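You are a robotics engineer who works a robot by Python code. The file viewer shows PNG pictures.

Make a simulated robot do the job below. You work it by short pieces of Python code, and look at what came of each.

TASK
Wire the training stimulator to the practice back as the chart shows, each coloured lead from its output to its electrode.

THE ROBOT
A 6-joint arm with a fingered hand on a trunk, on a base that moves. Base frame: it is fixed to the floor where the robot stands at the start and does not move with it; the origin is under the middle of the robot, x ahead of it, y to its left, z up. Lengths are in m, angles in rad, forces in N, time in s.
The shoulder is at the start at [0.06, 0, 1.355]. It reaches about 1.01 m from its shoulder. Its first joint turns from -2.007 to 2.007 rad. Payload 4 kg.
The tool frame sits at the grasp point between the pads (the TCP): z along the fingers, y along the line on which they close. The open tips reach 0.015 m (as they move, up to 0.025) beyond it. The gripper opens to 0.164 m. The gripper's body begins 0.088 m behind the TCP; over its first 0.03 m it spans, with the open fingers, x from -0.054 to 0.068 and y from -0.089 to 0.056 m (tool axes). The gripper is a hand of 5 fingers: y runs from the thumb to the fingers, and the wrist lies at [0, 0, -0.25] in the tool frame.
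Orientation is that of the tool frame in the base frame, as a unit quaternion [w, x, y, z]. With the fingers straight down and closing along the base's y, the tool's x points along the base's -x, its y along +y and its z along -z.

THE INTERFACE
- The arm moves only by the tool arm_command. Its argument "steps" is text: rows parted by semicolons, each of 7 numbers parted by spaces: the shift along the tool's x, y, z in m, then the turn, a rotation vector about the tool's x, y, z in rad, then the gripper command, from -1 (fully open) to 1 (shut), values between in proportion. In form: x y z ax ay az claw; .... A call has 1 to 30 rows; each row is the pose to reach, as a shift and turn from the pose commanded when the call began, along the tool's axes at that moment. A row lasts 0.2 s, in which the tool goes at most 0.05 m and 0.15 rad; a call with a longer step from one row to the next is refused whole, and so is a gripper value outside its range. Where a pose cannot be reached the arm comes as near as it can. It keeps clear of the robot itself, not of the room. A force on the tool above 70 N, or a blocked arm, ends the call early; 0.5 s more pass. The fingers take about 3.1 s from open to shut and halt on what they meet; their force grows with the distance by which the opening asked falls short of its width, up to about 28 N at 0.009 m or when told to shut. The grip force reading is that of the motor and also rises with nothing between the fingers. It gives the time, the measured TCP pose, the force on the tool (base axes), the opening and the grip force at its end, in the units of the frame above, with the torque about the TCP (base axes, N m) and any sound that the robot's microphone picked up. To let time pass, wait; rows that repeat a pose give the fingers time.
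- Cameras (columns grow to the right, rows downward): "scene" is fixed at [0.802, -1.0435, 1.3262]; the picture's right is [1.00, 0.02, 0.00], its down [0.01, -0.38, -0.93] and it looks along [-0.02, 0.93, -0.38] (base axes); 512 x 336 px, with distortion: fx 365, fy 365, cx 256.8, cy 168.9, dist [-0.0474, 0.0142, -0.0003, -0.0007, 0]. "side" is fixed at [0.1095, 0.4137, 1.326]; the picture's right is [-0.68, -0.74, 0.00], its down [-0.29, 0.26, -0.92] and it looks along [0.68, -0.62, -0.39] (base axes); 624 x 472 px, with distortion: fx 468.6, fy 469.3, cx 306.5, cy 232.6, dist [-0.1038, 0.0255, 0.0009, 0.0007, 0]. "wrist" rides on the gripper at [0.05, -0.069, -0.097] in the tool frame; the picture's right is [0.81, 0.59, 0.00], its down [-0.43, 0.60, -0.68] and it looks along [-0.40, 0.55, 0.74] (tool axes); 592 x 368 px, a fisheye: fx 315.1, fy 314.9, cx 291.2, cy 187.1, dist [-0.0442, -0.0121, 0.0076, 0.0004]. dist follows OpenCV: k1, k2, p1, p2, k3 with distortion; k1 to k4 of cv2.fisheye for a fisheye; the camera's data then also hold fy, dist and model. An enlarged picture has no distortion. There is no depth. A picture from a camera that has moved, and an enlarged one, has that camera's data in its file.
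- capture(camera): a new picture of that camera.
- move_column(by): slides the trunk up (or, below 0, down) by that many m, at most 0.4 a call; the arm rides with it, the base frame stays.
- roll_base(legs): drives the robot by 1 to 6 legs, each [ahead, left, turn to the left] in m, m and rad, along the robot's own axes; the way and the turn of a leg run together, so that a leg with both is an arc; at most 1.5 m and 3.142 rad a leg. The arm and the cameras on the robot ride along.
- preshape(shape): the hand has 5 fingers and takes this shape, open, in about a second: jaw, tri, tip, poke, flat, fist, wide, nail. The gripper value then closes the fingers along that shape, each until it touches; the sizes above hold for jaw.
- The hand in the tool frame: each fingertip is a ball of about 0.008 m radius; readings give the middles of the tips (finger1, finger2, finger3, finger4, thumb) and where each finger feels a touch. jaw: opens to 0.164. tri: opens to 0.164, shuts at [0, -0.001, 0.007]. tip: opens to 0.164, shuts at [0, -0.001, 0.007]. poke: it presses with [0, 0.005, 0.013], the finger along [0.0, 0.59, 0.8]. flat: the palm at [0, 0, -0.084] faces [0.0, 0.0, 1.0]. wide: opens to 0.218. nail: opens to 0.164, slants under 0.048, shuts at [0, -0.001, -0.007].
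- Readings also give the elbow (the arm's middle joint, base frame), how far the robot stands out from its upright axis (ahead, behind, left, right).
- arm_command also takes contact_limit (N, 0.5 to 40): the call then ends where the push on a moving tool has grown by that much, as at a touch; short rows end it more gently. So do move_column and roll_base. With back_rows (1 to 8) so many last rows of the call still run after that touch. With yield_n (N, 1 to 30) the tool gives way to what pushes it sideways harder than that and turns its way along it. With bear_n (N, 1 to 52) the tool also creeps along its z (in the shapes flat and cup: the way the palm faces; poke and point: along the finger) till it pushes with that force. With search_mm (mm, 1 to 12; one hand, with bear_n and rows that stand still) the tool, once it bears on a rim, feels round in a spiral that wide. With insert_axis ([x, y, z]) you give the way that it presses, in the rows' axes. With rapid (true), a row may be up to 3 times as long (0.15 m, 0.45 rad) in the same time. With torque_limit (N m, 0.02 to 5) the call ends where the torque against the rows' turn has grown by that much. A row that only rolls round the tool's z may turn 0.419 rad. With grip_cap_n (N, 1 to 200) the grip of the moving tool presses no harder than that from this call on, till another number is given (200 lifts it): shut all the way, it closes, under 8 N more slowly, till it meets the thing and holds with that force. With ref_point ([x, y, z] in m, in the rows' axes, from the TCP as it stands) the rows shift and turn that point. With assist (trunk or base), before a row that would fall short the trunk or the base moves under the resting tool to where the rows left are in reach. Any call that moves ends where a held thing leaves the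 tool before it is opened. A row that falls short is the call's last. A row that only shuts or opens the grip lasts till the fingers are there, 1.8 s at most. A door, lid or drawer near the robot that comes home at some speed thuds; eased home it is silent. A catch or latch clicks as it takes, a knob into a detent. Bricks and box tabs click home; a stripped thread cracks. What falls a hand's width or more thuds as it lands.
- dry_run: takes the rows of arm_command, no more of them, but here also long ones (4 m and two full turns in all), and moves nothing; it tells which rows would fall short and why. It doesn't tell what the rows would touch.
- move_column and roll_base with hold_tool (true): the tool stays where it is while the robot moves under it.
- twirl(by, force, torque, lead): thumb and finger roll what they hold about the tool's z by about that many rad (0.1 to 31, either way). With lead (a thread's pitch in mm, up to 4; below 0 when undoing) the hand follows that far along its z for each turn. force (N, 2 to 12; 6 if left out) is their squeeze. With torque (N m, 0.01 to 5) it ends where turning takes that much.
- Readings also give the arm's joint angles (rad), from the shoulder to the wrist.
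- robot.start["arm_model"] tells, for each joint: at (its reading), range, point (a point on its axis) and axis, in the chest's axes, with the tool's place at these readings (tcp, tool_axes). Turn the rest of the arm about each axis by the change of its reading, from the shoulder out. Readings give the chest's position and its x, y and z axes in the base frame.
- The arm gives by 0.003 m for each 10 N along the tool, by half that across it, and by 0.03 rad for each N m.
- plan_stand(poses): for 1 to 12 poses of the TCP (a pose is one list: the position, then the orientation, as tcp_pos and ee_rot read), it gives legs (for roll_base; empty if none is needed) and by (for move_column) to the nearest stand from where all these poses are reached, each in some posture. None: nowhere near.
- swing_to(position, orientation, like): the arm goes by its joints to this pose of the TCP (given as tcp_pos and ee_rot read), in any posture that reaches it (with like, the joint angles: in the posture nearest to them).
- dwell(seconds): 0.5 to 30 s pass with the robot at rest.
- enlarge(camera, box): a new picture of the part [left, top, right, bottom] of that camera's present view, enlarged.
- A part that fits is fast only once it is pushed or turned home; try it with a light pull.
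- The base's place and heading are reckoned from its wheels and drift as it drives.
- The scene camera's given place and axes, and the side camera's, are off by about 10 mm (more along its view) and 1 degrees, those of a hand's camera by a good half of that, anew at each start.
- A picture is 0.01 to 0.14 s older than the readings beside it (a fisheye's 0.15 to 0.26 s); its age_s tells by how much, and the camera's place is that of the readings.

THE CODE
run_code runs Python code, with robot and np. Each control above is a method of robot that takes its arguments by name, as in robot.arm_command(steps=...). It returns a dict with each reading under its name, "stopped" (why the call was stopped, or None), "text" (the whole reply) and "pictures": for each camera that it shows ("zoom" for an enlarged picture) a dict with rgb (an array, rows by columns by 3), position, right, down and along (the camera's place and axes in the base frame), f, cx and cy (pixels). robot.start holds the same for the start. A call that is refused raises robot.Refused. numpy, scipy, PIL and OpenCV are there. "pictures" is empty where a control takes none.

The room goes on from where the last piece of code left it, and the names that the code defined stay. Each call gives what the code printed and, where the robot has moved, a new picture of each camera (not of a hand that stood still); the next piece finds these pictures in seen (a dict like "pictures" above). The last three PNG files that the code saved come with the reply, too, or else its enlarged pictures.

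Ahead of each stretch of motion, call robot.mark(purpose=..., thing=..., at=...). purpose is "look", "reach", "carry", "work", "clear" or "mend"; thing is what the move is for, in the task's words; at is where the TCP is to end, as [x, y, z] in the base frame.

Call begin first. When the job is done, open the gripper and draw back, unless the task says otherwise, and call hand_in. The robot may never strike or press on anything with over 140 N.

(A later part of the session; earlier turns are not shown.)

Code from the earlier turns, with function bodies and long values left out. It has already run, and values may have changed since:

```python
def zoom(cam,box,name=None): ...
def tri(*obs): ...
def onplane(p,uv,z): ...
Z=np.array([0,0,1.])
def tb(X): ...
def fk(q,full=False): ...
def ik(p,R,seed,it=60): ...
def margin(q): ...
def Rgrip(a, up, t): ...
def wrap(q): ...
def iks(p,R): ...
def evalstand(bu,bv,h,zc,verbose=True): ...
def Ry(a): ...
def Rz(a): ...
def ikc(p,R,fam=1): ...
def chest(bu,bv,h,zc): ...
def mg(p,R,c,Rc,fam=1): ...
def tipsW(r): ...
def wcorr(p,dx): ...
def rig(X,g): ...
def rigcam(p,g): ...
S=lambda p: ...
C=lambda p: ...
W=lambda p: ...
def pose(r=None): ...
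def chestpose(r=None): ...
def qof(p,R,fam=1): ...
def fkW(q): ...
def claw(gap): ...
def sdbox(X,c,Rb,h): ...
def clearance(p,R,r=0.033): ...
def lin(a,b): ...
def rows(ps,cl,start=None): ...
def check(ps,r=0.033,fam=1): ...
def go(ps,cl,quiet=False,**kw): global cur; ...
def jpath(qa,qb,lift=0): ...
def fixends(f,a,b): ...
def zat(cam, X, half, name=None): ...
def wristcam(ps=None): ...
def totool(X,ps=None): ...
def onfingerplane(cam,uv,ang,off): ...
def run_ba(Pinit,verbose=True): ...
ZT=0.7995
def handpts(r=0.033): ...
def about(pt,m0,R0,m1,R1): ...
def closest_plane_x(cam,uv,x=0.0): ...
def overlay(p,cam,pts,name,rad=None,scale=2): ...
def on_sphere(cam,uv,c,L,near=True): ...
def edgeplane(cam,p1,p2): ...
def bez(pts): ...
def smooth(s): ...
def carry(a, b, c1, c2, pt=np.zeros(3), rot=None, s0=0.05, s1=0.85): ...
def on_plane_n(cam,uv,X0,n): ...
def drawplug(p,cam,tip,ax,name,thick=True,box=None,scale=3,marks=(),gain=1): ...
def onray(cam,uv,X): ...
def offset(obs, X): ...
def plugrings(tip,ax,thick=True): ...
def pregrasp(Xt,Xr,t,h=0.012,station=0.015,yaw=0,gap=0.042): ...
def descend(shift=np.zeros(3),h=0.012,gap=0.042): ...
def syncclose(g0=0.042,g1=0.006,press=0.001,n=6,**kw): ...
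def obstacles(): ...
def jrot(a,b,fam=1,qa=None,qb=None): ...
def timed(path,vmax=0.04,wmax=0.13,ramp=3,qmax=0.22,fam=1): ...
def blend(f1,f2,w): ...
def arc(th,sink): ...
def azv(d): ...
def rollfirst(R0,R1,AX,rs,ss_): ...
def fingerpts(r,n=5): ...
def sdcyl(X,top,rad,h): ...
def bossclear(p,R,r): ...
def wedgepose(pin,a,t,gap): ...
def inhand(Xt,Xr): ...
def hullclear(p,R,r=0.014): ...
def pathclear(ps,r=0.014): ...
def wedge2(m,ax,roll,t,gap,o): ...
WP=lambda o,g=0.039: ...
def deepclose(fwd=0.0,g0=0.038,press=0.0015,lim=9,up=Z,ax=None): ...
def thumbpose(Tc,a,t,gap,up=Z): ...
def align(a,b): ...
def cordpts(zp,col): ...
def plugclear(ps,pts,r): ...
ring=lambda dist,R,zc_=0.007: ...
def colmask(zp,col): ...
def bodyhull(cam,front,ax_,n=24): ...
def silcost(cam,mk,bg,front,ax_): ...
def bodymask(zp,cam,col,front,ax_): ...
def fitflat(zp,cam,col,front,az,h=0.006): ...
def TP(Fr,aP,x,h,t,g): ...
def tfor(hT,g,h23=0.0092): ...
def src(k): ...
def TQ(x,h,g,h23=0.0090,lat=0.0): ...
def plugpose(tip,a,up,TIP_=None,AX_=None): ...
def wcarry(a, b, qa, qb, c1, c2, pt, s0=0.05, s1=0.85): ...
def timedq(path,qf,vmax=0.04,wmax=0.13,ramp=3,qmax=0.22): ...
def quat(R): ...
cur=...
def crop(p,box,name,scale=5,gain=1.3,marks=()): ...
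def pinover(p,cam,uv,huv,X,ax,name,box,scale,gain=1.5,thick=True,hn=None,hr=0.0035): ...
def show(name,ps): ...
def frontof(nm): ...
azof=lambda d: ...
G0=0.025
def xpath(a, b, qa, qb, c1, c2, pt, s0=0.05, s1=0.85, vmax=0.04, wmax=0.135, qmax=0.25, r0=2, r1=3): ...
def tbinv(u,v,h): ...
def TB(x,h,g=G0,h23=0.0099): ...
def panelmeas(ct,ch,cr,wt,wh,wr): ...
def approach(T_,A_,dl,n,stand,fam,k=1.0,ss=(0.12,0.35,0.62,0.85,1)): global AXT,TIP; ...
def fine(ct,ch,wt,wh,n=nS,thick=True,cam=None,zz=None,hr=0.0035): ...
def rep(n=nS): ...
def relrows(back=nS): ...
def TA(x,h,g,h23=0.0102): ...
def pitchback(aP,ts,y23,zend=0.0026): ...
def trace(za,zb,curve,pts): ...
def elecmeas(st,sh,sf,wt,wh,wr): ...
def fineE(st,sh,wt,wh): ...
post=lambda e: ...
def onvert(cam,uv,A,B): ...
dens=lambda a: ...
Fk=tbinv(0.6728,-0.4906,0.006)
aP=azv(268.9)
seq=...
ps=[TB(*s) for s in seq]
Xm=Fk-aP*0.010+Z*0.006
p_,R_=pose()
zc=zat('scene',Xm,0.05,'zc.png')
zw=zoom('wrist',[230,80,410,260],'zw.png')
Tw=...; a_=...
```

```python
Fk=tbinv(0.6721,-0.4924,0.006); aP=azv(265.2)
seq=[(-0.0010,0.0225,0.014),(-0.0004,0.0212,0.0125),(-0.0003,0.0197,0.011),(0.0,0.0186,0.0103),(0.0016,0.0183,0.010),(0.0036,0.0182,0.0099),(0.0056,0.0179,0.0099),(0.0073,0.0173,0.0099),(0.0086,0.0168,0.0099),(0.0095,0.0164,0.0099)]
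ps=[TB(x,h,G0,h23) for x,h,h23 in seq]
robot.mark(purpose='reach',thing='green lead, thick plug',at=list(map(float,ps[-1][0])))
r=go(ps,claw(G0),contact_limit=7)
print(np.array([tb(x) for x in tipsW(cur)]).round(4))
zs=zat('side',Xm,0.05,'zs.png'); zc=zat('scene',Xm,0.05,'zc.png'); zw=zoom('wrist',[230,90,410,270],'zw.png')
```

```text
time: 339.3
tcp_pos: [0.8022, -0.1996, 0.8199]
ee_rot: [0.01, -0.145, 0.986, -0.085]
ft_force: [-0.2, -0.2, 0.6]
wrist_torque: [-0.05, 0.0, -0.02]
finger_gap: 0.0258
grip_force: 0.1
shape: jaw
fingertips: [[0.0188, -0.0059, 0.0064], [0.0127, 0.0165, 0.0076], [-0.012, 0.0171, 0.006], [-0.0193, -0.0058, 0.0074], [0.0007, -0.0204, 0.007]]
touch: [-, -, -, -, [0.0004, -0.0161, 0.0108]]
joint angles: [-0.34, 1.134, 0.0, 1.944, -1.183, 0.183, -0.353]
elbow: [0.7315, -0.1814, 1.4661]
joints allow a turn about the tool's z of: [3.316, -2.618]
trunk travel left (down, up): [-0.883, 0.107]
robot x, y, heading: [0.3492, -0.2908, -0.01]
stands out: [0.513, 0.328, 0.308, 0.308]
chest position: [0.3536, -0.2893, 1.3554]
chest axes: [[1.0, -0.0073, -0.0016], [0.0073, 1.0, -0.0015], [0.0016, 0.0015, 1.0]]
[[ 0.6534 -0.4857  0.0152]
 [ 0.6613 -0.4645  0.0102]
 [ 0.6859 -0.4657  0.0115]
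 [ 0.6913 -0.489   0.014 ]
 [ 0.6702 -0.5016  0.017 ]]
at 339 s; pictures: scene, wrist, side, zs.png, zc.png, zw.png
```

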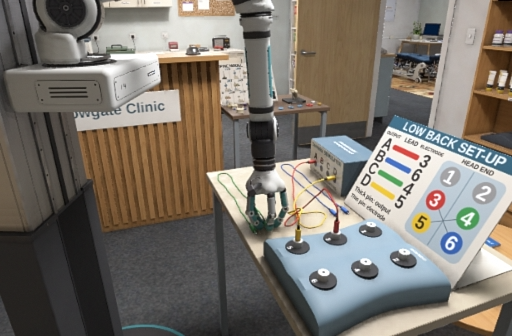

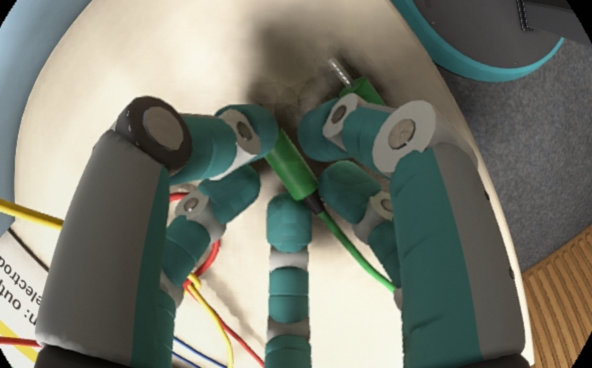

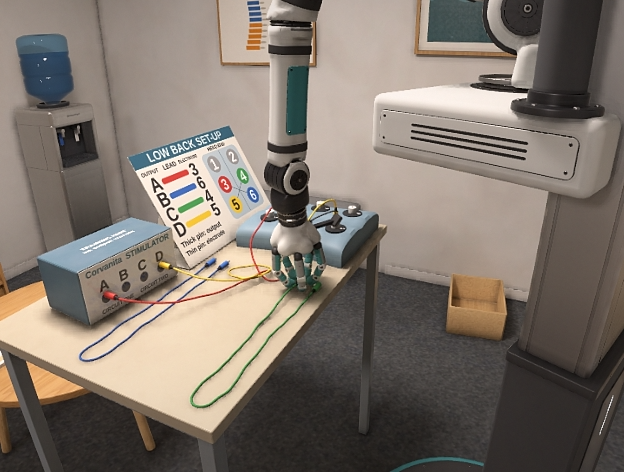

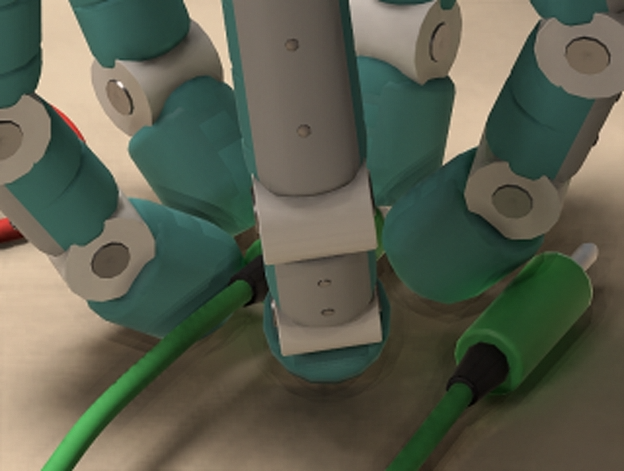

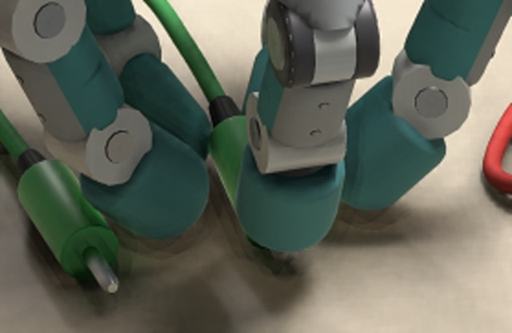

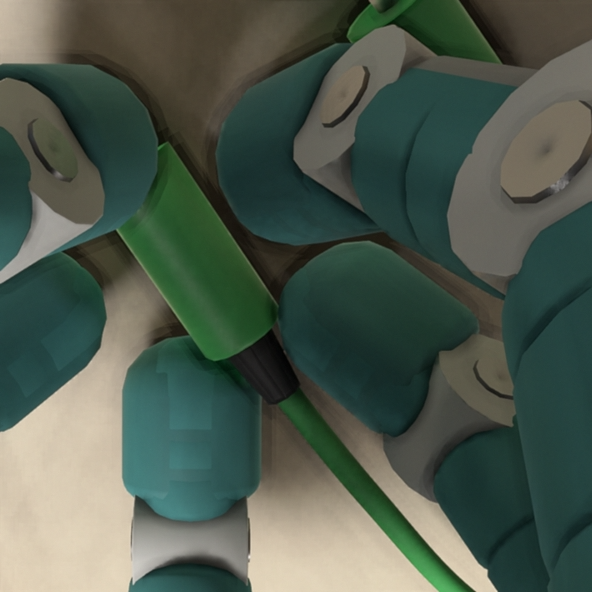

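```python
Xr,e=tri((S(zs),(246,290)),(C(zc),(219,100))); print(tb(Xr).round(4),e)
Xr3,e=tri((S(zs),(246,290)),(C(zc),(219,100)),(W(zw),(286,398))); print(tb(Xr3).round(4),e)
tl=np.arcsin((tb(Xr3)[2]-0.0063)/0.0375); ax=aP*np.cos(tl)-Z*np.sin(tl); Xt=Xr3+ax*0.0465; print('tilt',np.degrees(tl))
T_,A_=inhand(Xt,Xr3); drawplug(zw,W(zw),Xt,ax,'a.png',scale=1.5,marks=tipsW(cur))
```

```text
[ 0.6736 -0.4589  0.0142] [0.0005286894271263621, 0.0005286894271264221]
[ 0.6737 -0.4595  0.014 ] [0.0005512233781577103, 0.0007330754478741521, 0.00048191840657591217]
tilt 11.862868797293375
len 0.0465 TIP [ 0.0006 -0.0215  0.0199] AX [-0.002 -0.929  0.369] t 21.7
f1 from tip 19.5  lateral 18.1  above 6.8  dist 19.3
f2 from tip 39.8  lateral 12.0  above -2.6  dist 12.2
f3 from tip 40.9  lateral -12.7  above -1.3  dist 12.8
f4 from tip 19.1  lateral -20.0  above 5.8  dist 20.8
th from tip 5.7  lateral 0.0  above 11.6  dist 11.6
at 339 s; pictures: a.png
```

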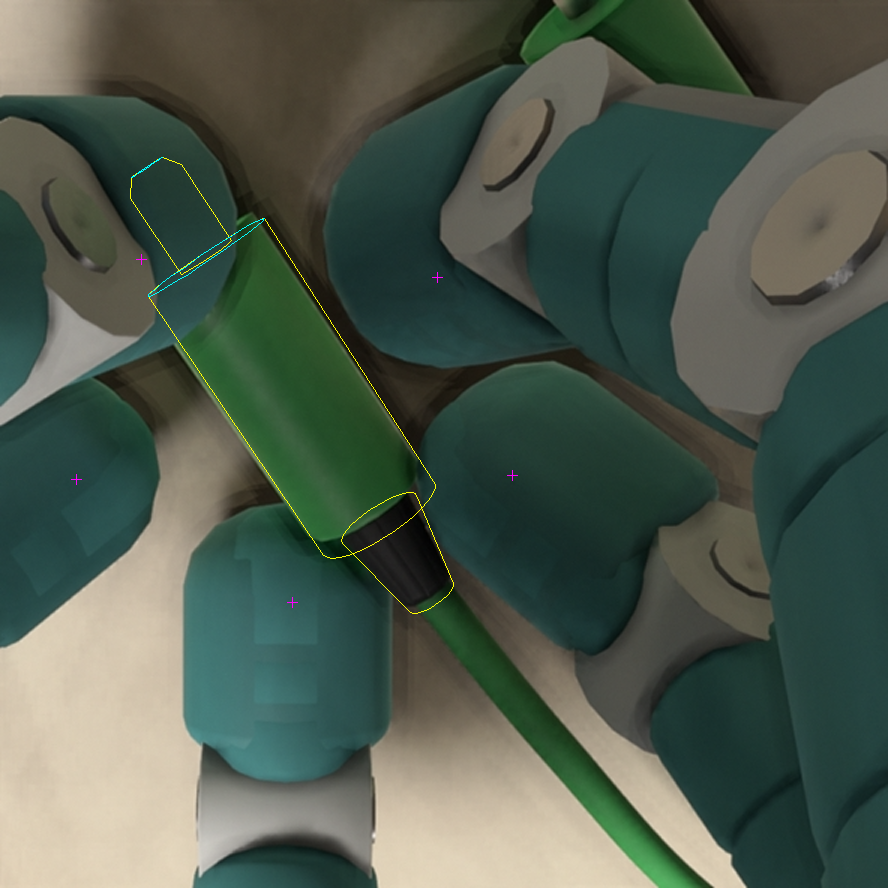

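```python
p_,R_=pose(); Tc=p_+R_@np.array([0,-0.0205,0.0068]); hT=tb(Tc)[2]; print(hT)
seq=((0.0008,-0.0008,0.0295),(0.0019,-0.0014,0.0295),(0.0030,-0.0018,0.0295))
ps=[thumbpose(Tc+aP*x+Z*z,aP,tfor(hT+z,g,0.0102),g) for x,z,g in seq]
r=go(ps,[claw(s[2]) for s in seq],contact_limit=5)
print(np.array([tb(x) for x in tipsW(cur)]).round(4))
zs=zat('side',Xm,0.05,'zs.png'); zc=zat('scene',Xm,0.05,'zc.png'); zw=zoom('wrist',[230,90,410,270],'zw.png')
```

```text
0.017193318048345563
time: 340.9
tcp_pos: [0.8023, -0.2011, 0.819]
ee_rot: [0.012, -0.146, 0.987, -0.062]
ft_force: [0.2, -0.1, 1.1]
wrist_torque: [-0.05, 0.02, -0.01]
finger_gap: 0.0295
grip_force: 0.1
shape: jaw
fingertips: [[0.021, -0.0073, 0.0059], [0.0136, 0.0184, 0.0078], [-0.0132, 0.019, 0.0058], [-0.0211, -0.0066, 0.0067], [0.0, -0.0234, 0.0068]]
touch: [-, -, -, -, [-0.0012, -0.02, 0.0132]]
joint angles: [-0.312, 1.131, 0.0, 1.953, -1.197, 0.136, -0.365]
elbow: [0.7281, -0.1889, 1.4696]
joints allow a turn about the tool's z of: [3.491, -2.618]
trunk travel left (down, up): [-0.883, 0.107]
robot x, y, heading: [0.3492, -0.2908, -0.01]
stands out: [0.515, 0.328, 0.308, 0.308]
chest position: [0.3536, -0.2894, 1.3554]
chest axes: [[1.0, -0.0073, -0.0016], [0.0073, 1.0, -0.0014], [0.0016, 0.0014, 1.0]]
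[[ 0.6507 -0.4881  0.0144]
 [ 0.6602 -0.4636  0.0094]
 [ 0.6869 -0.4649  0.0114]
 [ 0.6927 -0.491   0.0138]
 [ 0.6703 -0.5059  0.0157]]
at 341 s; pictures: scene, wrist, side, zs.png, zc.png, zw.png
```

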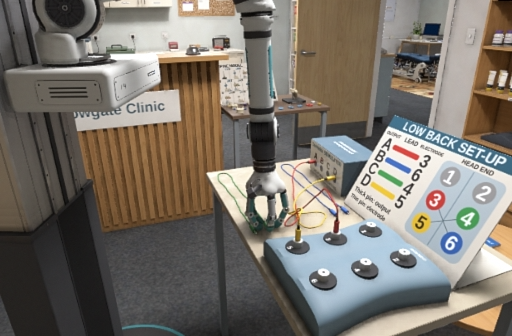

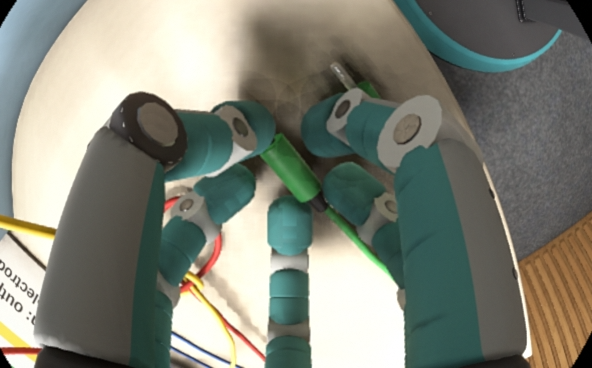

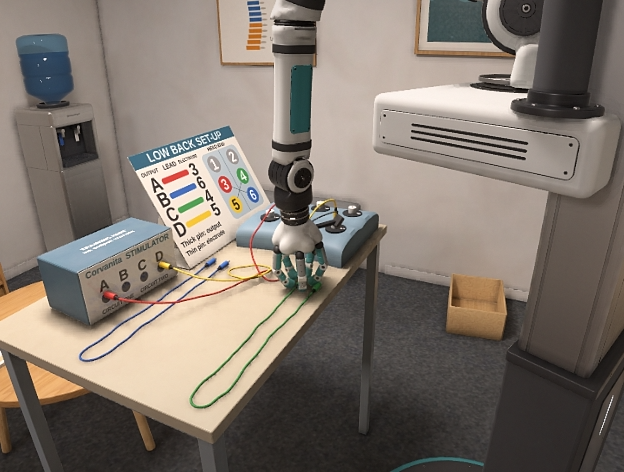

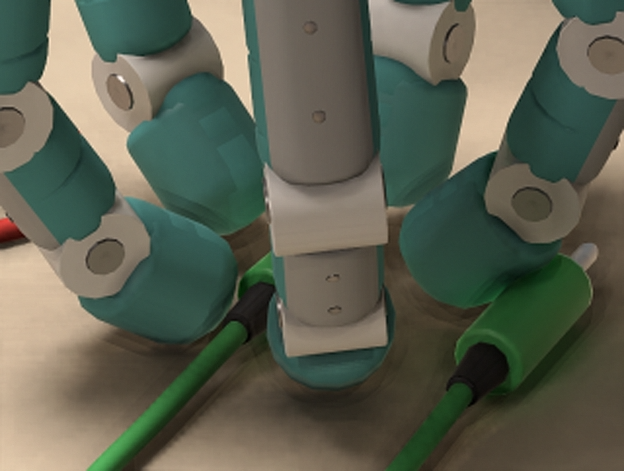

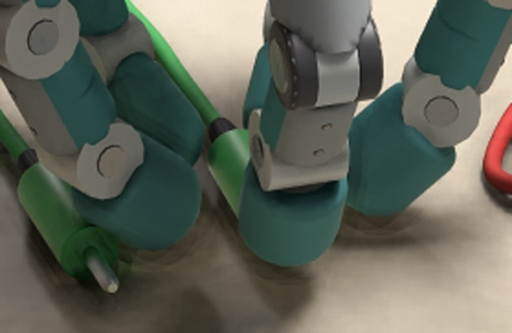

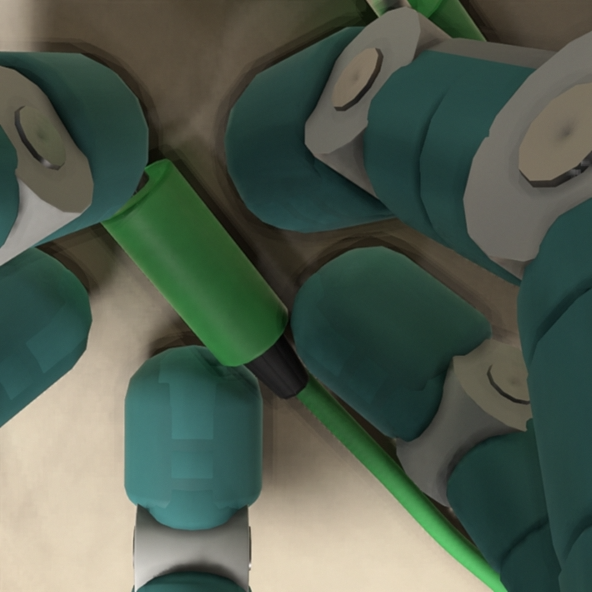

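```python
Xr,e=tri((S(zs),(238,332)),(C(zc),(215,123)),(W(zw),(294,389))); print('relief',tb(Xr).round(4),e)
for h in (0.006,0.0068):
    Xf=onplane(W(zw),(134,191),ZT+h); print(tb(Xf).round(4),np.linalg.norm(Xf-Xr),azof(Xf-Xr))
ax=(Xf-Xr)/np.linalg.norm(Xf-Xr); T_,A_=inhand(Xf+ax*0.009,Xr); drawplug(zw,W(zw),Xf+ax*0.009,ax,'a.png',scale=1.5,marks=tipsW(cur))
```

```text
relief [ 0.6738 -0.4565  0.0074] [0.0003393434375857315, 0.0002719991665146119, 6.83207738050041e-05]
[ 0.671  -0.4943  0.006 ] 0.03789704402733059 265.75826419552703
[ 0.6706 -0.4945  0.0068] 0.03815004995265687 265.21183361194943
len 0.0472 TIP [ 0.0006 -0.0199  0.0155] AX [ 0.001 -0.99   0.142] t 8.2
f1 from tip 13.8  lateral 20.4  above 7.7  dist 21.8
f2 from tip 39.0  lateral 13.0  above 2.1  dist 13.2
f3 from tip 39.9  lateral -13.8  above 4.0  dist 14.4
f4 from tip 14.5  lateral -21.7  above 6.8  dist 22.8
th from tip -2.2  lateral -0.6  above 9.1  dist 9.1
at 341 s; pictures: a.png
```

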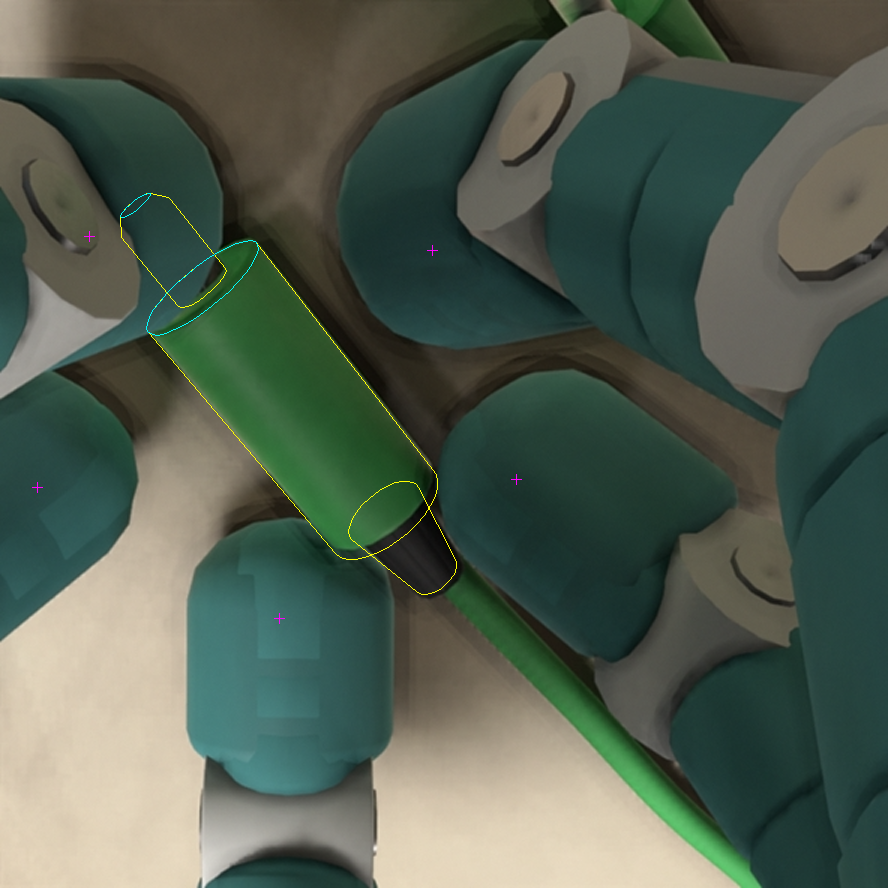

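```python
Fk=tbinv(0.6711,-0.4943,0.006); aP=azv(265.3); Gt=0.0295
seq=[(0.0105,0.0185,0.012),(0.006,0.0215,0.0135),(0.001,0.0228,0.014),(-0.0015,0.0218,0.0125),(-0.0017,0.0196,0.011),(-0.0016,0.0178,0.0098),(0.0002,0.0174,0.0096),(0.002,0.0173,0.0096),(0.0038,0.0172,0.0096),(0.0054,0.017,0.0096),(0.0062,0.0169,0.0096)]
ps=[TB(x,h,Gt,h23) for x,h,h23 in seq]
robot.mark(purpose='mend',thing='green lead, thick plug',at=list(map(float,ps[-1][0])))
r=go(ps,claw(Gt),contact_limit=8)
print(np.array([tb(x) for x in tipsW(cur)]).round(4))
zs=zat('side',Xm,0.05,'zs.png'); zc=zat('scene',Xm,0.05,'zc.png'); zw=zoom('wrist',[230,90,410,270],'zw.png')
```

```text
time: 343.1
tcp_pos: [0.8, -0.1887, 0.8214]
ee_rot: [0.015, -0.146, 0.985, -0.095]
ft_force: [0.1, -0.6, 5.4]
wrist_torque: [-0.14, -0.05, 0.01]
finger_gap: 0.0295
grip_force: 0.0
shape: jaw
fingertips: [[0.021, -0.0073, 0.0059], [0.0136, 0.0184, 0.0078], [-0.0132, 0.019, 0.0058], [-0.0211, -0.0066, 0.0067], [0.0003, -0.0218, 0.0056]]
touch: [-, -, -, -, [0.0003, -0.0209, 0.013]]
joint angles: [-0.382, 1.136, 0.0, 1.943, -1.201, 0.208, -0.297]
elbow: [0.7269, -0.1699, 1.4688]
joints allow a turn about the tool's z of: [3.316, -2.793]
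trunk travel left (down, up): [-0.883, 0.107]
robot x, y, heading: [0.3492, -0.2908, -0.01]
stands out: [0.511, 0.328, 0.308, 0.308]
chest position: [0.3532, -0.2894, 1.3554]
chest axes: [[1.0, -0.0073, -0.0013], [0.0073, 1.0, -0.0014], [0.0013, 0.0014, 1.0]]
stopped in row 9: the force on the tool changed by as much as was asked; the commanded pose now lies on the row's line, as far along as the tool got
[[ 0.6531 -0.4761  0.0175]
 [ 0.6625 -0.4519  0.0107]
 [ 0.6893 -0.4531  0.0126]
 [ 0.6951 -0.479   0.0166]
 [ 0.6725 -0.4919  0.0206]]
at 343 s; pictures: scene, wrist, side, zs.png, zc.png, zw.png
```

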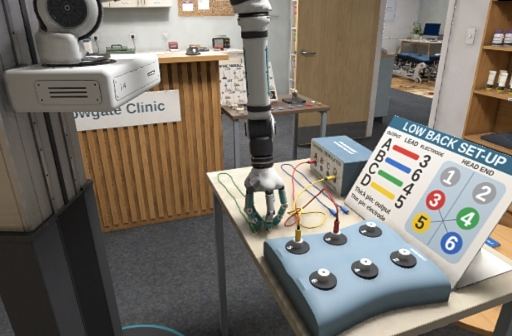

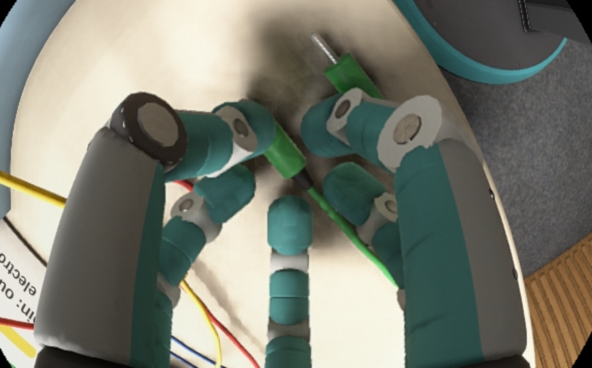

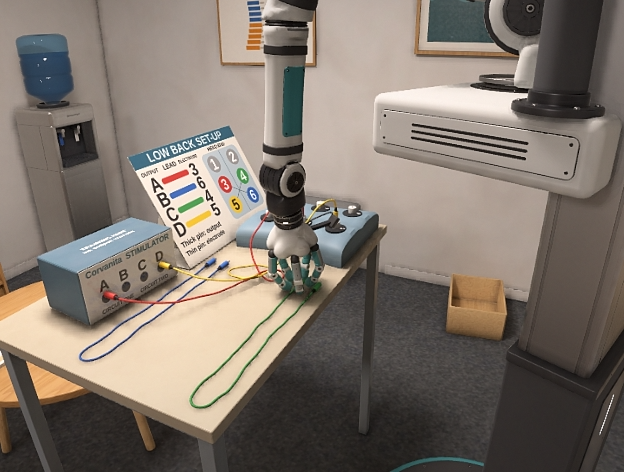

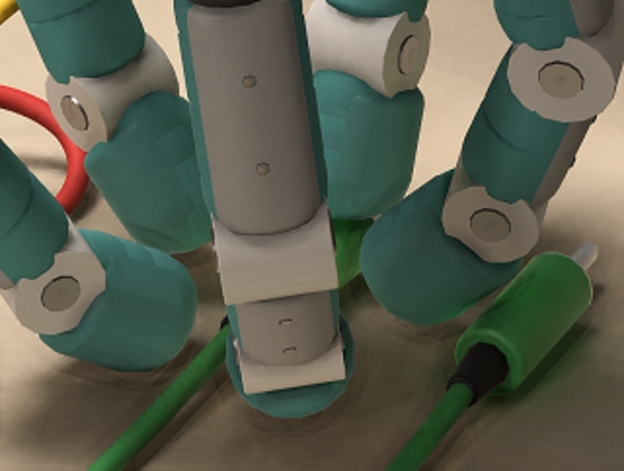

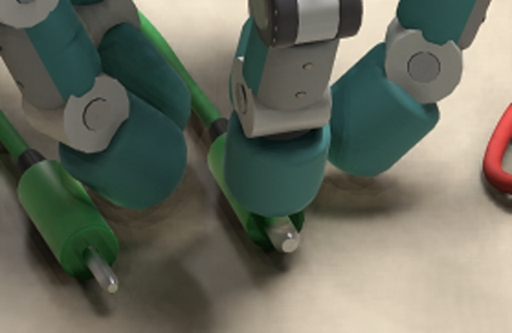

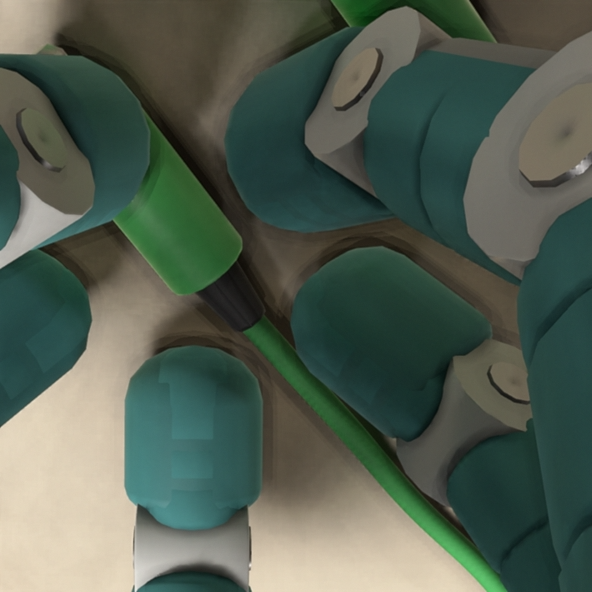

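```python
p_,R_=pose()
ps=[(p_+aP*x+Z*z,R_) for x,z in ((0.0015,0.0008),(0.0035,0.001),(0.0055,0.001),(0.0075,0.0008),(0.009,0.0005))]
r=go(ps,claw(Gt),contact_limit=7)
print(np.array([tb(x) for x in tipsW(cur)]).round(4))
zs=zat('side',Xm,0.05,'zs.png'); zc=zat('scene',Xm,0.05,'zc.png'); zw=zoom('wrist',[230,90,410,270],'zw.png')
```

```text
time: 344.7
tcp_pos: [0.8015, -0.1967, 0.8189]
ee_rot: [0.014, -0.146, 0.985, -0.094]
ft_force: [-0.2, 0.2, 1.3]
wrist_torque: [0.03, 0.03, 0.02]
finger_gap: 0.0307
grip_force: 0.0
shape: jaw
fingertips: [[0.021, -0.0073, 0.0059], [0.0132, 0.0178, 0.0061], [-0.0132, 0.019, 0.0058], [-0.0211, -0.0066, 0.0067], [-0.0004, -0.0238, 0.0077]]
touch: [-, [0.0082, 0.0204, 0.0153], -, -, -]
joint angles: [-0.358, 1.14, 0.0, 1.944, -1.232, 0.201, -0.286]
elbow: [0.725, -0.1747, 1.4682]
joints allow a turn about the tool's z of: [3.316, -2.793]
trunk travel left (down, up): [-0.883, 0.107]
robot x, y, heading: [0.3492, -0.2908, -0.01]
stands out: [0.513, 0.328, 0.308, 0.308]
chest position: [0.3536, -0.2893, 1.3553]
chest axes: [[1.0, -0.0073, -0.0016], [0.0073, 1.0, -0.0015], [0.0016, 0.0015, 1.0]]
[[ 0.6515 -0.484   0.015 ]
 [ 0.6613 -0.4602  0.01  ]
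 [ 0.6877 -0.4611  0.0101]
 [ 0.6935 -0.487   0.0141]
 [ 0.6715 -0.5023  0.0163]]
at 345 s; pictures: scene, wrist, side, zs.png, zc.png, zw.png
```

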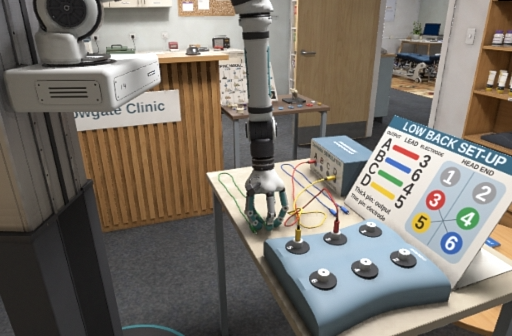

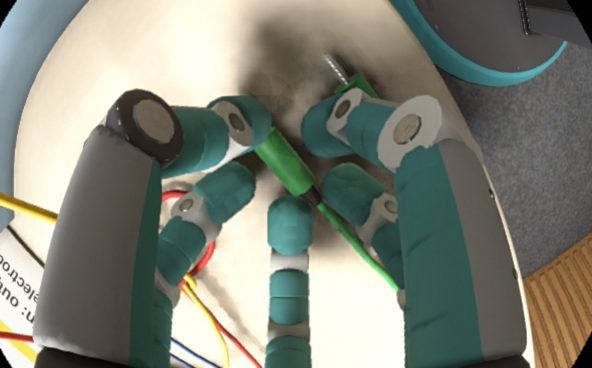

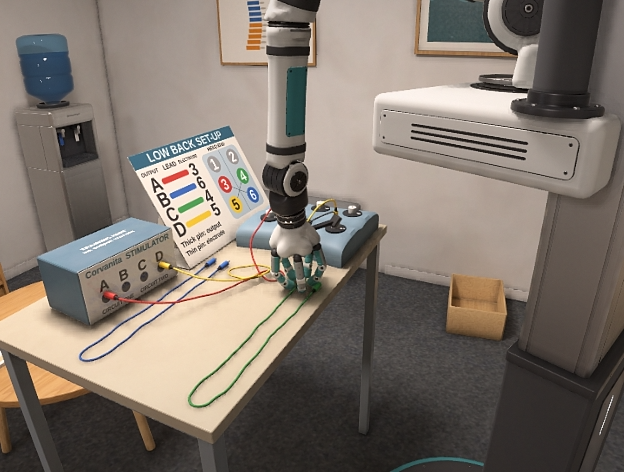

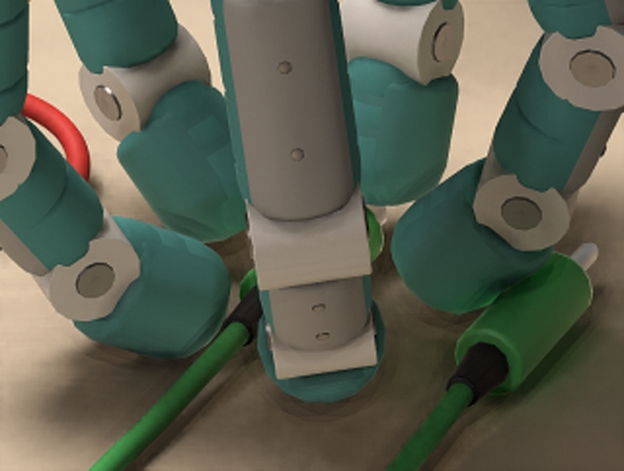

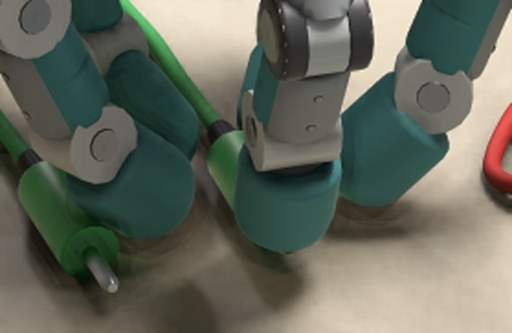

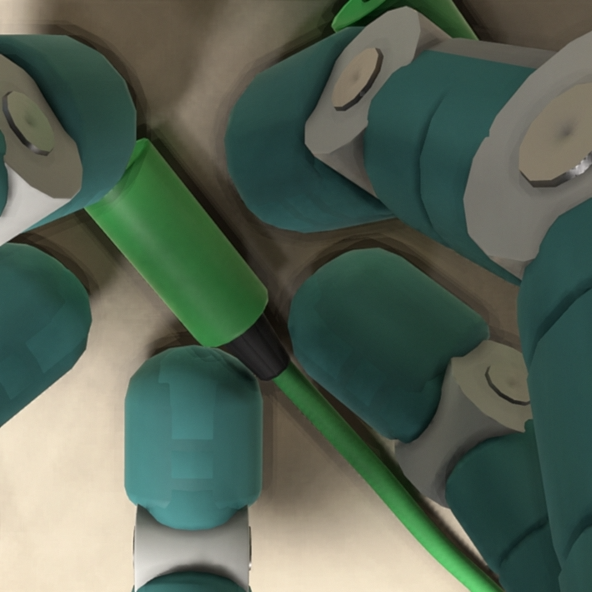

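```python
Xr,e=tri((S(zs),(238,332)),(C(zc),(214,125)),(W(zw),(275,371))); print('relief',tb(Xr).round(4),e)
Xf=onplane(W(zw),(116,172),ZT+0.0068); print(tb(Xf).round(4),np.linalg.norm(Xf-Xr),azof(Xf-Xr))
ax=(Xf-Xr)/np.linalg.norm(Xf-Xr); T_,A_=inhand(Xf+ax*0.009,Xr); drawplug(zw,W(zw),Xf+ax*0.009,ax,'a.png',scale=1.5,marks=tipsW(cur))
za=zat('side',tbinv(0.66,-0.35,0.0),0.16,'zs2.png')
```

```text
relief [ 0.6738 -0.4579  0.0069] [0.0004874081682405957, 0.0010011942215121875, 0.0010186247616852933]
[ 0.6711 -0.4957  0.0068] 0.0379256059062718 265.8339858504522
len 0.0469 TIP [ 0.0005 -0.0244  0.0176] AX [-0.009 -0.981  0.191] t 11.0
f1 from tip 19.2  lateral 20.3  above 8.2  dist 21.9
f2 from tip 43.7  lateral 12.3  above 3.2  dist 12.7
f3 from tip 44.7  lateral -14.1  above 3.2  dist 14.5
f4 from tip 19.3  lateral -21.8  above 7.2  dist 22.9
th from tip 2.5  lateral -0.9  above 9.6  dist 9.6
at 345 s; pictures: a.png, zs2.png
```

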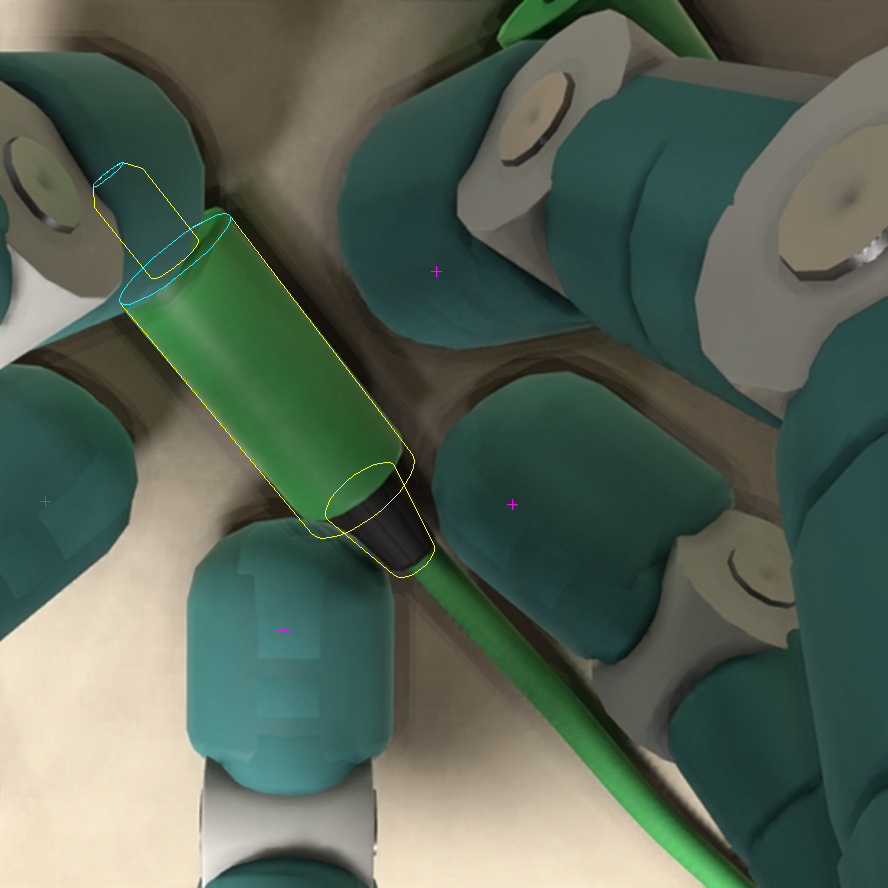

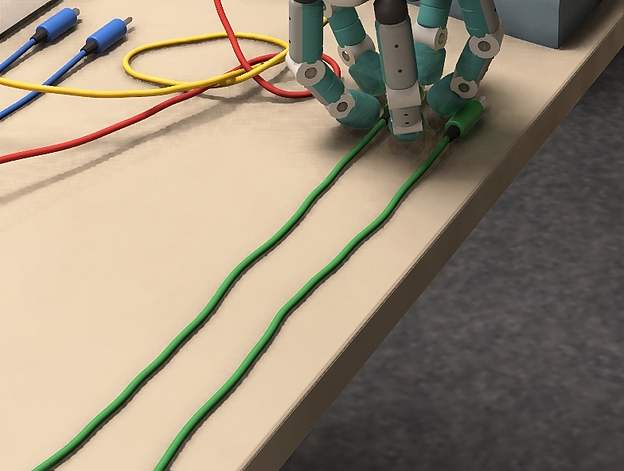

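```python
p_,R_=pose(); Tc=p_+R_@np.array([0,-0.02275,0.0068]); hT=tb(Tc)[2]; h23=tb(p_+R_@np.array([0,0.0184,0.0068]))[2]; print(hT,h23)
seq=((0.0004,-0.0007),(0.0018,-0.0016),(0.0034,-0.0027),(0.0048,-0.0038),(0.0056,-0.0046))
ps=[thumbpose(Tc+aP*x+Z*z,aP,tfor(hT+z,Gt,h23+0.0008),Gt) for x,z in seq]
robot.mark(purpose='reach',thing='green lead, thick plug',at=list(map(float,ps[-1][0])))
r=go(ps,claw(Gt),contact_limit=5)
print(np.array([tb(x) for x in tipsW(cur)]).round(4))
zs=zat('side',Xm,0.05,'zs.png'); zc=zat('scene',Xm,0.05,'zc.png'); zw=zoom('wrist',[230,90,410,270],'zw.png')
```

```text
0.017026146018331523 0.009242228003354058
time: 346.3
tcp_pos: [0.8035, -0.2038, 0.8182]
ee_rot: [0.007, -0.146, 0.989, -0.027]
ft_force: [0.1, 0.1, 0.2]
wrist_torque: [-0.02, -0.03, 0.01]
finger_gap: 0.0294
grip_force: 0.1
shape: jaw
fingertips: [[0.021, -0.0073, 0.0059], [0.0128, 0.0198, 0.007], [-0.0132, 0.019, 0.0058], [-0.0211, -0.0066, 0.0067], [-0.0006, -0.0227, 0.0075]]
touch: [-, -, -, -, [-0.0011, -0.0185, 0.0117]]
joint angles: [-0.258, 1.131, 0.0, 1.951, -0.855, 0.077, -0.759]
elbow: [0.7349, -0.2084, 1.4677]
joints allow a turn about the tool's z of: [4.014, -2.269]
trunk travel left (down, up): [-0.883, 0.107]
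robot x, y, heading: [0.3492, -0.2908, -0.01]
stands out: [0.517, 0.328, 0.308, 0.308]
chest position: [0.3536, -0.2895, 1.3554]
chest axes: [[1.0, -0.0073, -0.0016], [0.0073, 1.0, -0.0013], [0.0016, 0.0013, 1.0]]
[[ 0.6508 -0.4907  0.0131]
 [ 0.6613 -0.4645  0.0105]
 [ 0.6871 -0.4674  0.0119]
 [ 0.6928 -0.4935  0.0125]
 [ 0.6711 -0.5079  0.0125]]
at 346 s; pictures: scene, wrist, side, zs.png, zc.png, zw.png
```

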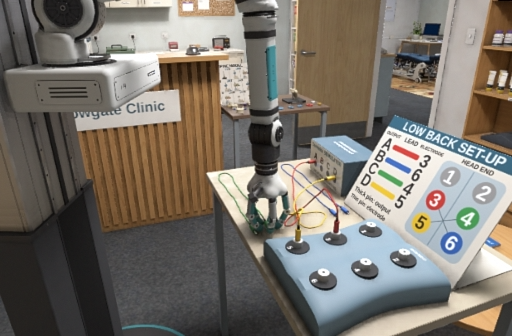

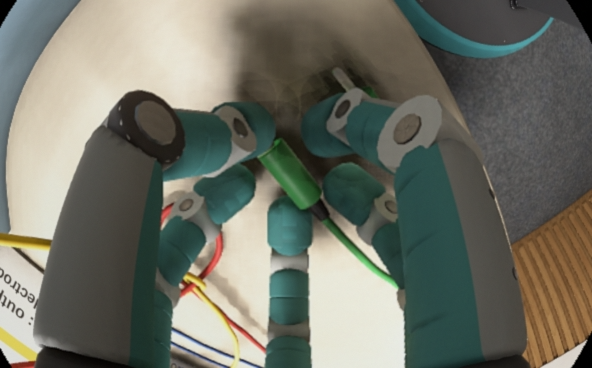

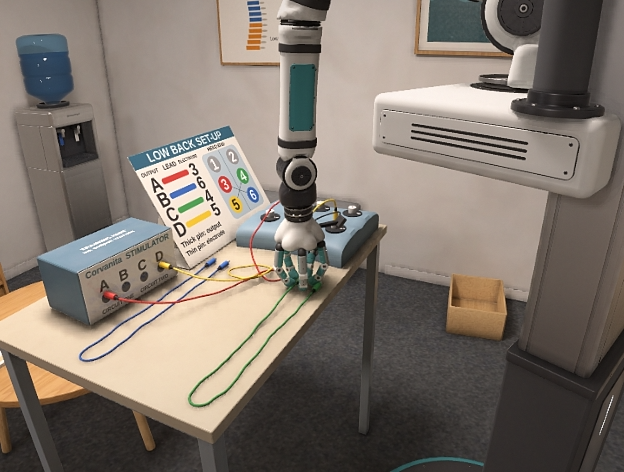

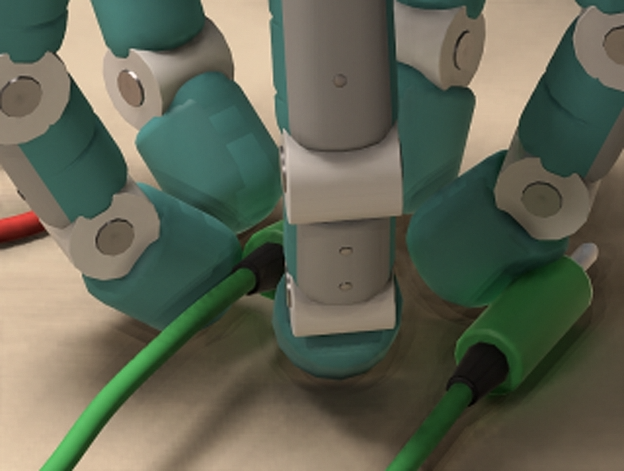

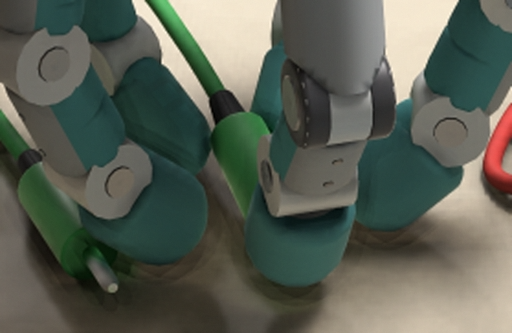

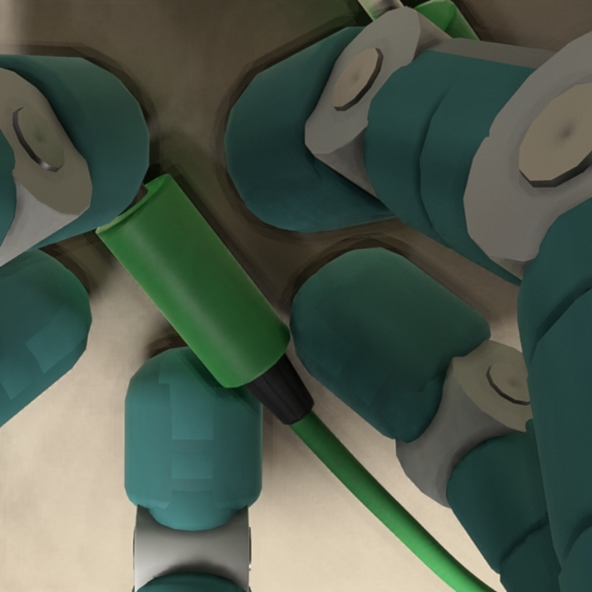

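```python
Xr,e=tri((S(zs),(250,281)),(C(zc),(220,95)),(W(zw),(301,416))); print('relief',tb(Xr).round(4),e)
Xf=onplane(W(zw),(134,205),ZT+0.0065); print(tb(Xf).round(4),np.linalg.norm(Xf-Xr),azof(Xf-Xr))
ax=(Xf-Xr)/np.linalg.norm(Xf-Xr); print('tilt',np.degrees(np.arcsin(-ax[2]))); T_,A_=inhand(Xf+ax*0.009,Xr); drawplug(zw,W(zw),Xf+ax*0.009,ax,'a.png',scale=1.5,marks=tipsW(cur))
```

```text
relief [ 0.6735 -0.4602  0.0154] [0.0006893592601821546, 0.0009338119399889565, 0.0004943131215721397]
[ 0.6724 -0.4971  0.0065] 0.03801851719668439 268.3009712169532
tilt 13.605099747334403
len 0.047 TIP [-0.0014 -0.0201  0.0155] AX [-0.05  -0.956  0.289] t 16.8
f1 from tip 16.2  lateral 21.6  above 5.4  dist 22.3
f2 from tip 41.4  lateral 12.1  above -3.5  dist 12.6
f3 from tip 39.6  lateral -13.8  above -2.1  dist 14.0
f4 from tip 14.5  lateral -20.4  above 4.5  dist 20.9
th from tip -0.1  lateral 0.8  above 8.4  dist 8.4
at 346 s; pictures: a.png
```

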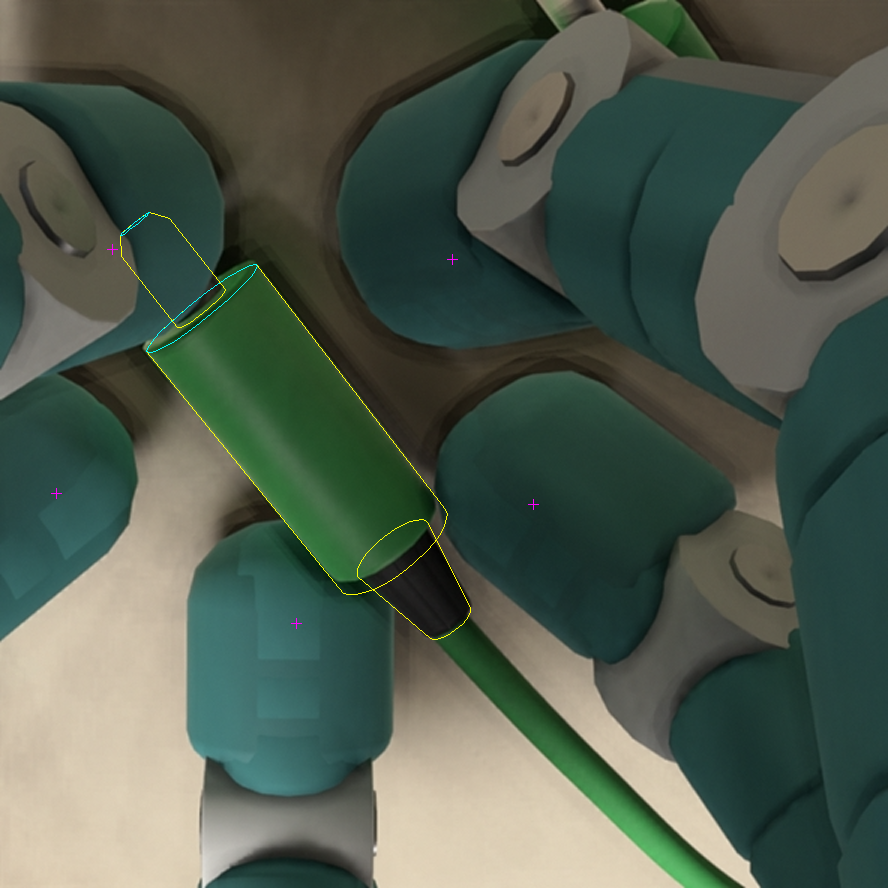

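```python
p_,R_=pose(); Tc=p_+R_@np.array([0,-0.02275,0.0068]); hT=tb(Tc)[2]; h23=tb(p_+R_@np.array([0,0.0184,0.0068]))[2]; print(hT,h23)
seq=((0.0,-0.0009,-0.0005),(-0.0001,-0.0019,-0.0010))
ps=[thumbpose(Tc+aP*x+Z*z,aP,tfor(hT+z,Gt,h23+z2),Gt) for x,z,z2 in seq]
r=go(ps,claw(Gt),contact_limit=5)
print(np.array([tb(x) for x in tipsW(cur)]).round(4))
zs=zat('side',Xm,0.05,'zs.png'); zc=zat('scene',Xm,0.05,'zc.png'); zw=zoom('wrist',[230,90,410,270],'zw.png')
```

```text
0.013171794864104247 0.010890517838664793
time: 347.2
tcp_pos: [0.8016, -0.204, 0.8167]
ee_rot: [0.001, -0.145, 0.989, -0.016]
ft_force: [-0.2, 0.2, 1.2]
wrist_torque: [-0.02, -0.01, 0.0]
finger_gap: 0.0301
grip_force: 0.0
shape: jaw
fingertips: [[0.021, -0.0073, 0.0059], [0.0125, 0.0193, 0.0056], [-0.0132, 0.019, 0.0058], [-0.0211, -0.0066, 0.0067], [-0.0006, -0.0227, 0.0075]]
touch: [-, [0.0077, 0.0179, 0.0134], -, -, -]
joint angles: [-0.246, 1.136, 0.0, 1.944, -0.496, 0.07, -1.129]
elbow: [0.7386, -0.2108, 1.4683]
joints allow a turn about the tool's z of: [4.189, -1.92]
trunk travel left (down, up): [-0.883, 0.107]
robot x, y, heading: [0.3492, -0.2908, -0.01]
stands out: [0.517, 0.328, 0.308, 0.308]
chest position: [0.3526, -0.2894, 1.3537]
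chest axes: [[1.0, -0.0073, -0.0016], [0.0073, 1.0, -0.0012], [0.0016, 0.0012, 1.0]]
[[ 0.6489 -0.49    0.0116]
 [ 0.6597 -0.4642  0.011 ]
 [ 0.6853 -0.4667  0.0108]
 [ 0.6909 -0.4929  0.0107]
 [ 0.6691 -0.5072  0.0104]]
at 348 s; pictures: scene, wrist, side, zs.png, zc.png, zw.png
```

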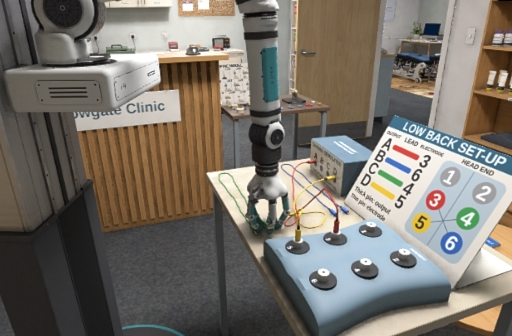

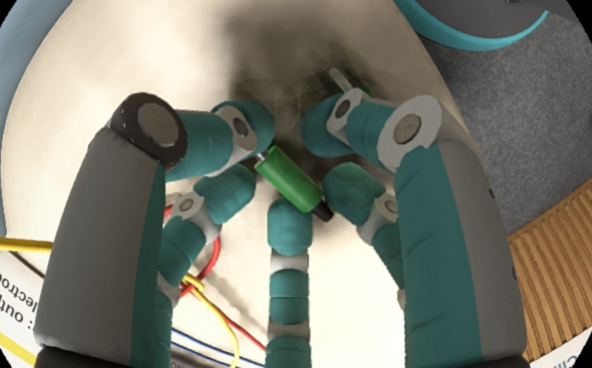

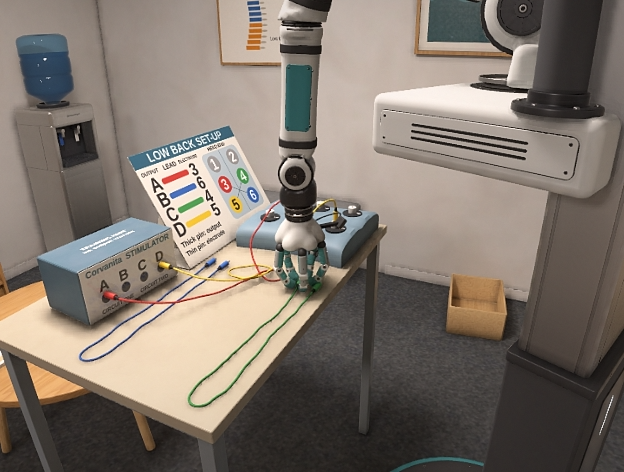

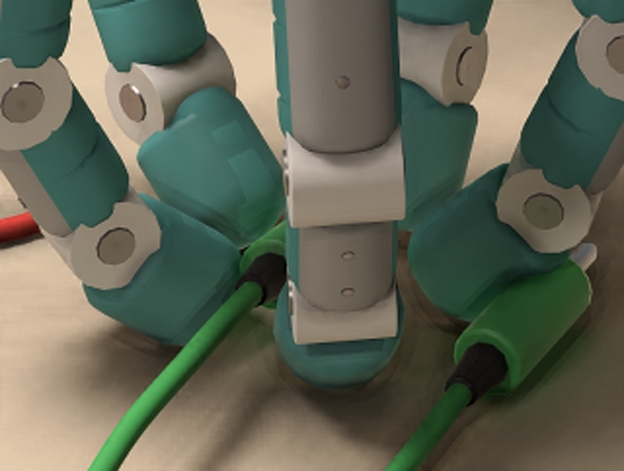

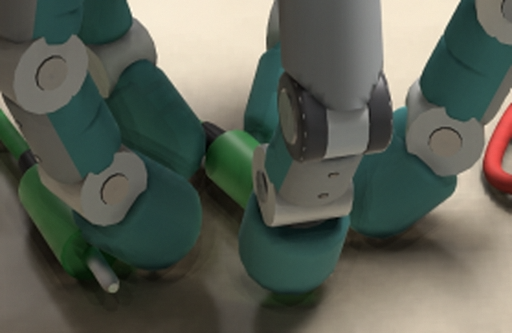

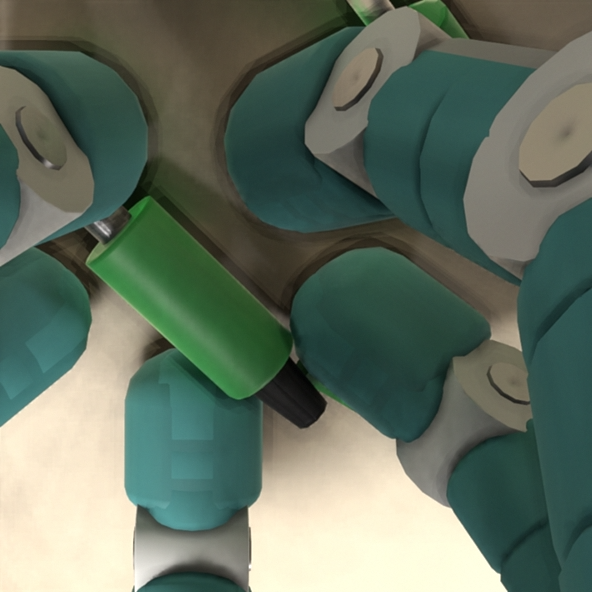

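```python
zs=zat('side',Xm,0.05,'zs.png'); zc=zat('scene',Xm,0.05,'zc.png'); zw=zoom('wrist',[230,120,410,300],'zw.png')
print(cur['text'][:60])
```

```text
time: 347.2
tcp_pos: [0.8016, -0.204, 0.8167]
ee_rot: [0.001
at 348 s; pictures: zs.png, zc.png, zw.png
```

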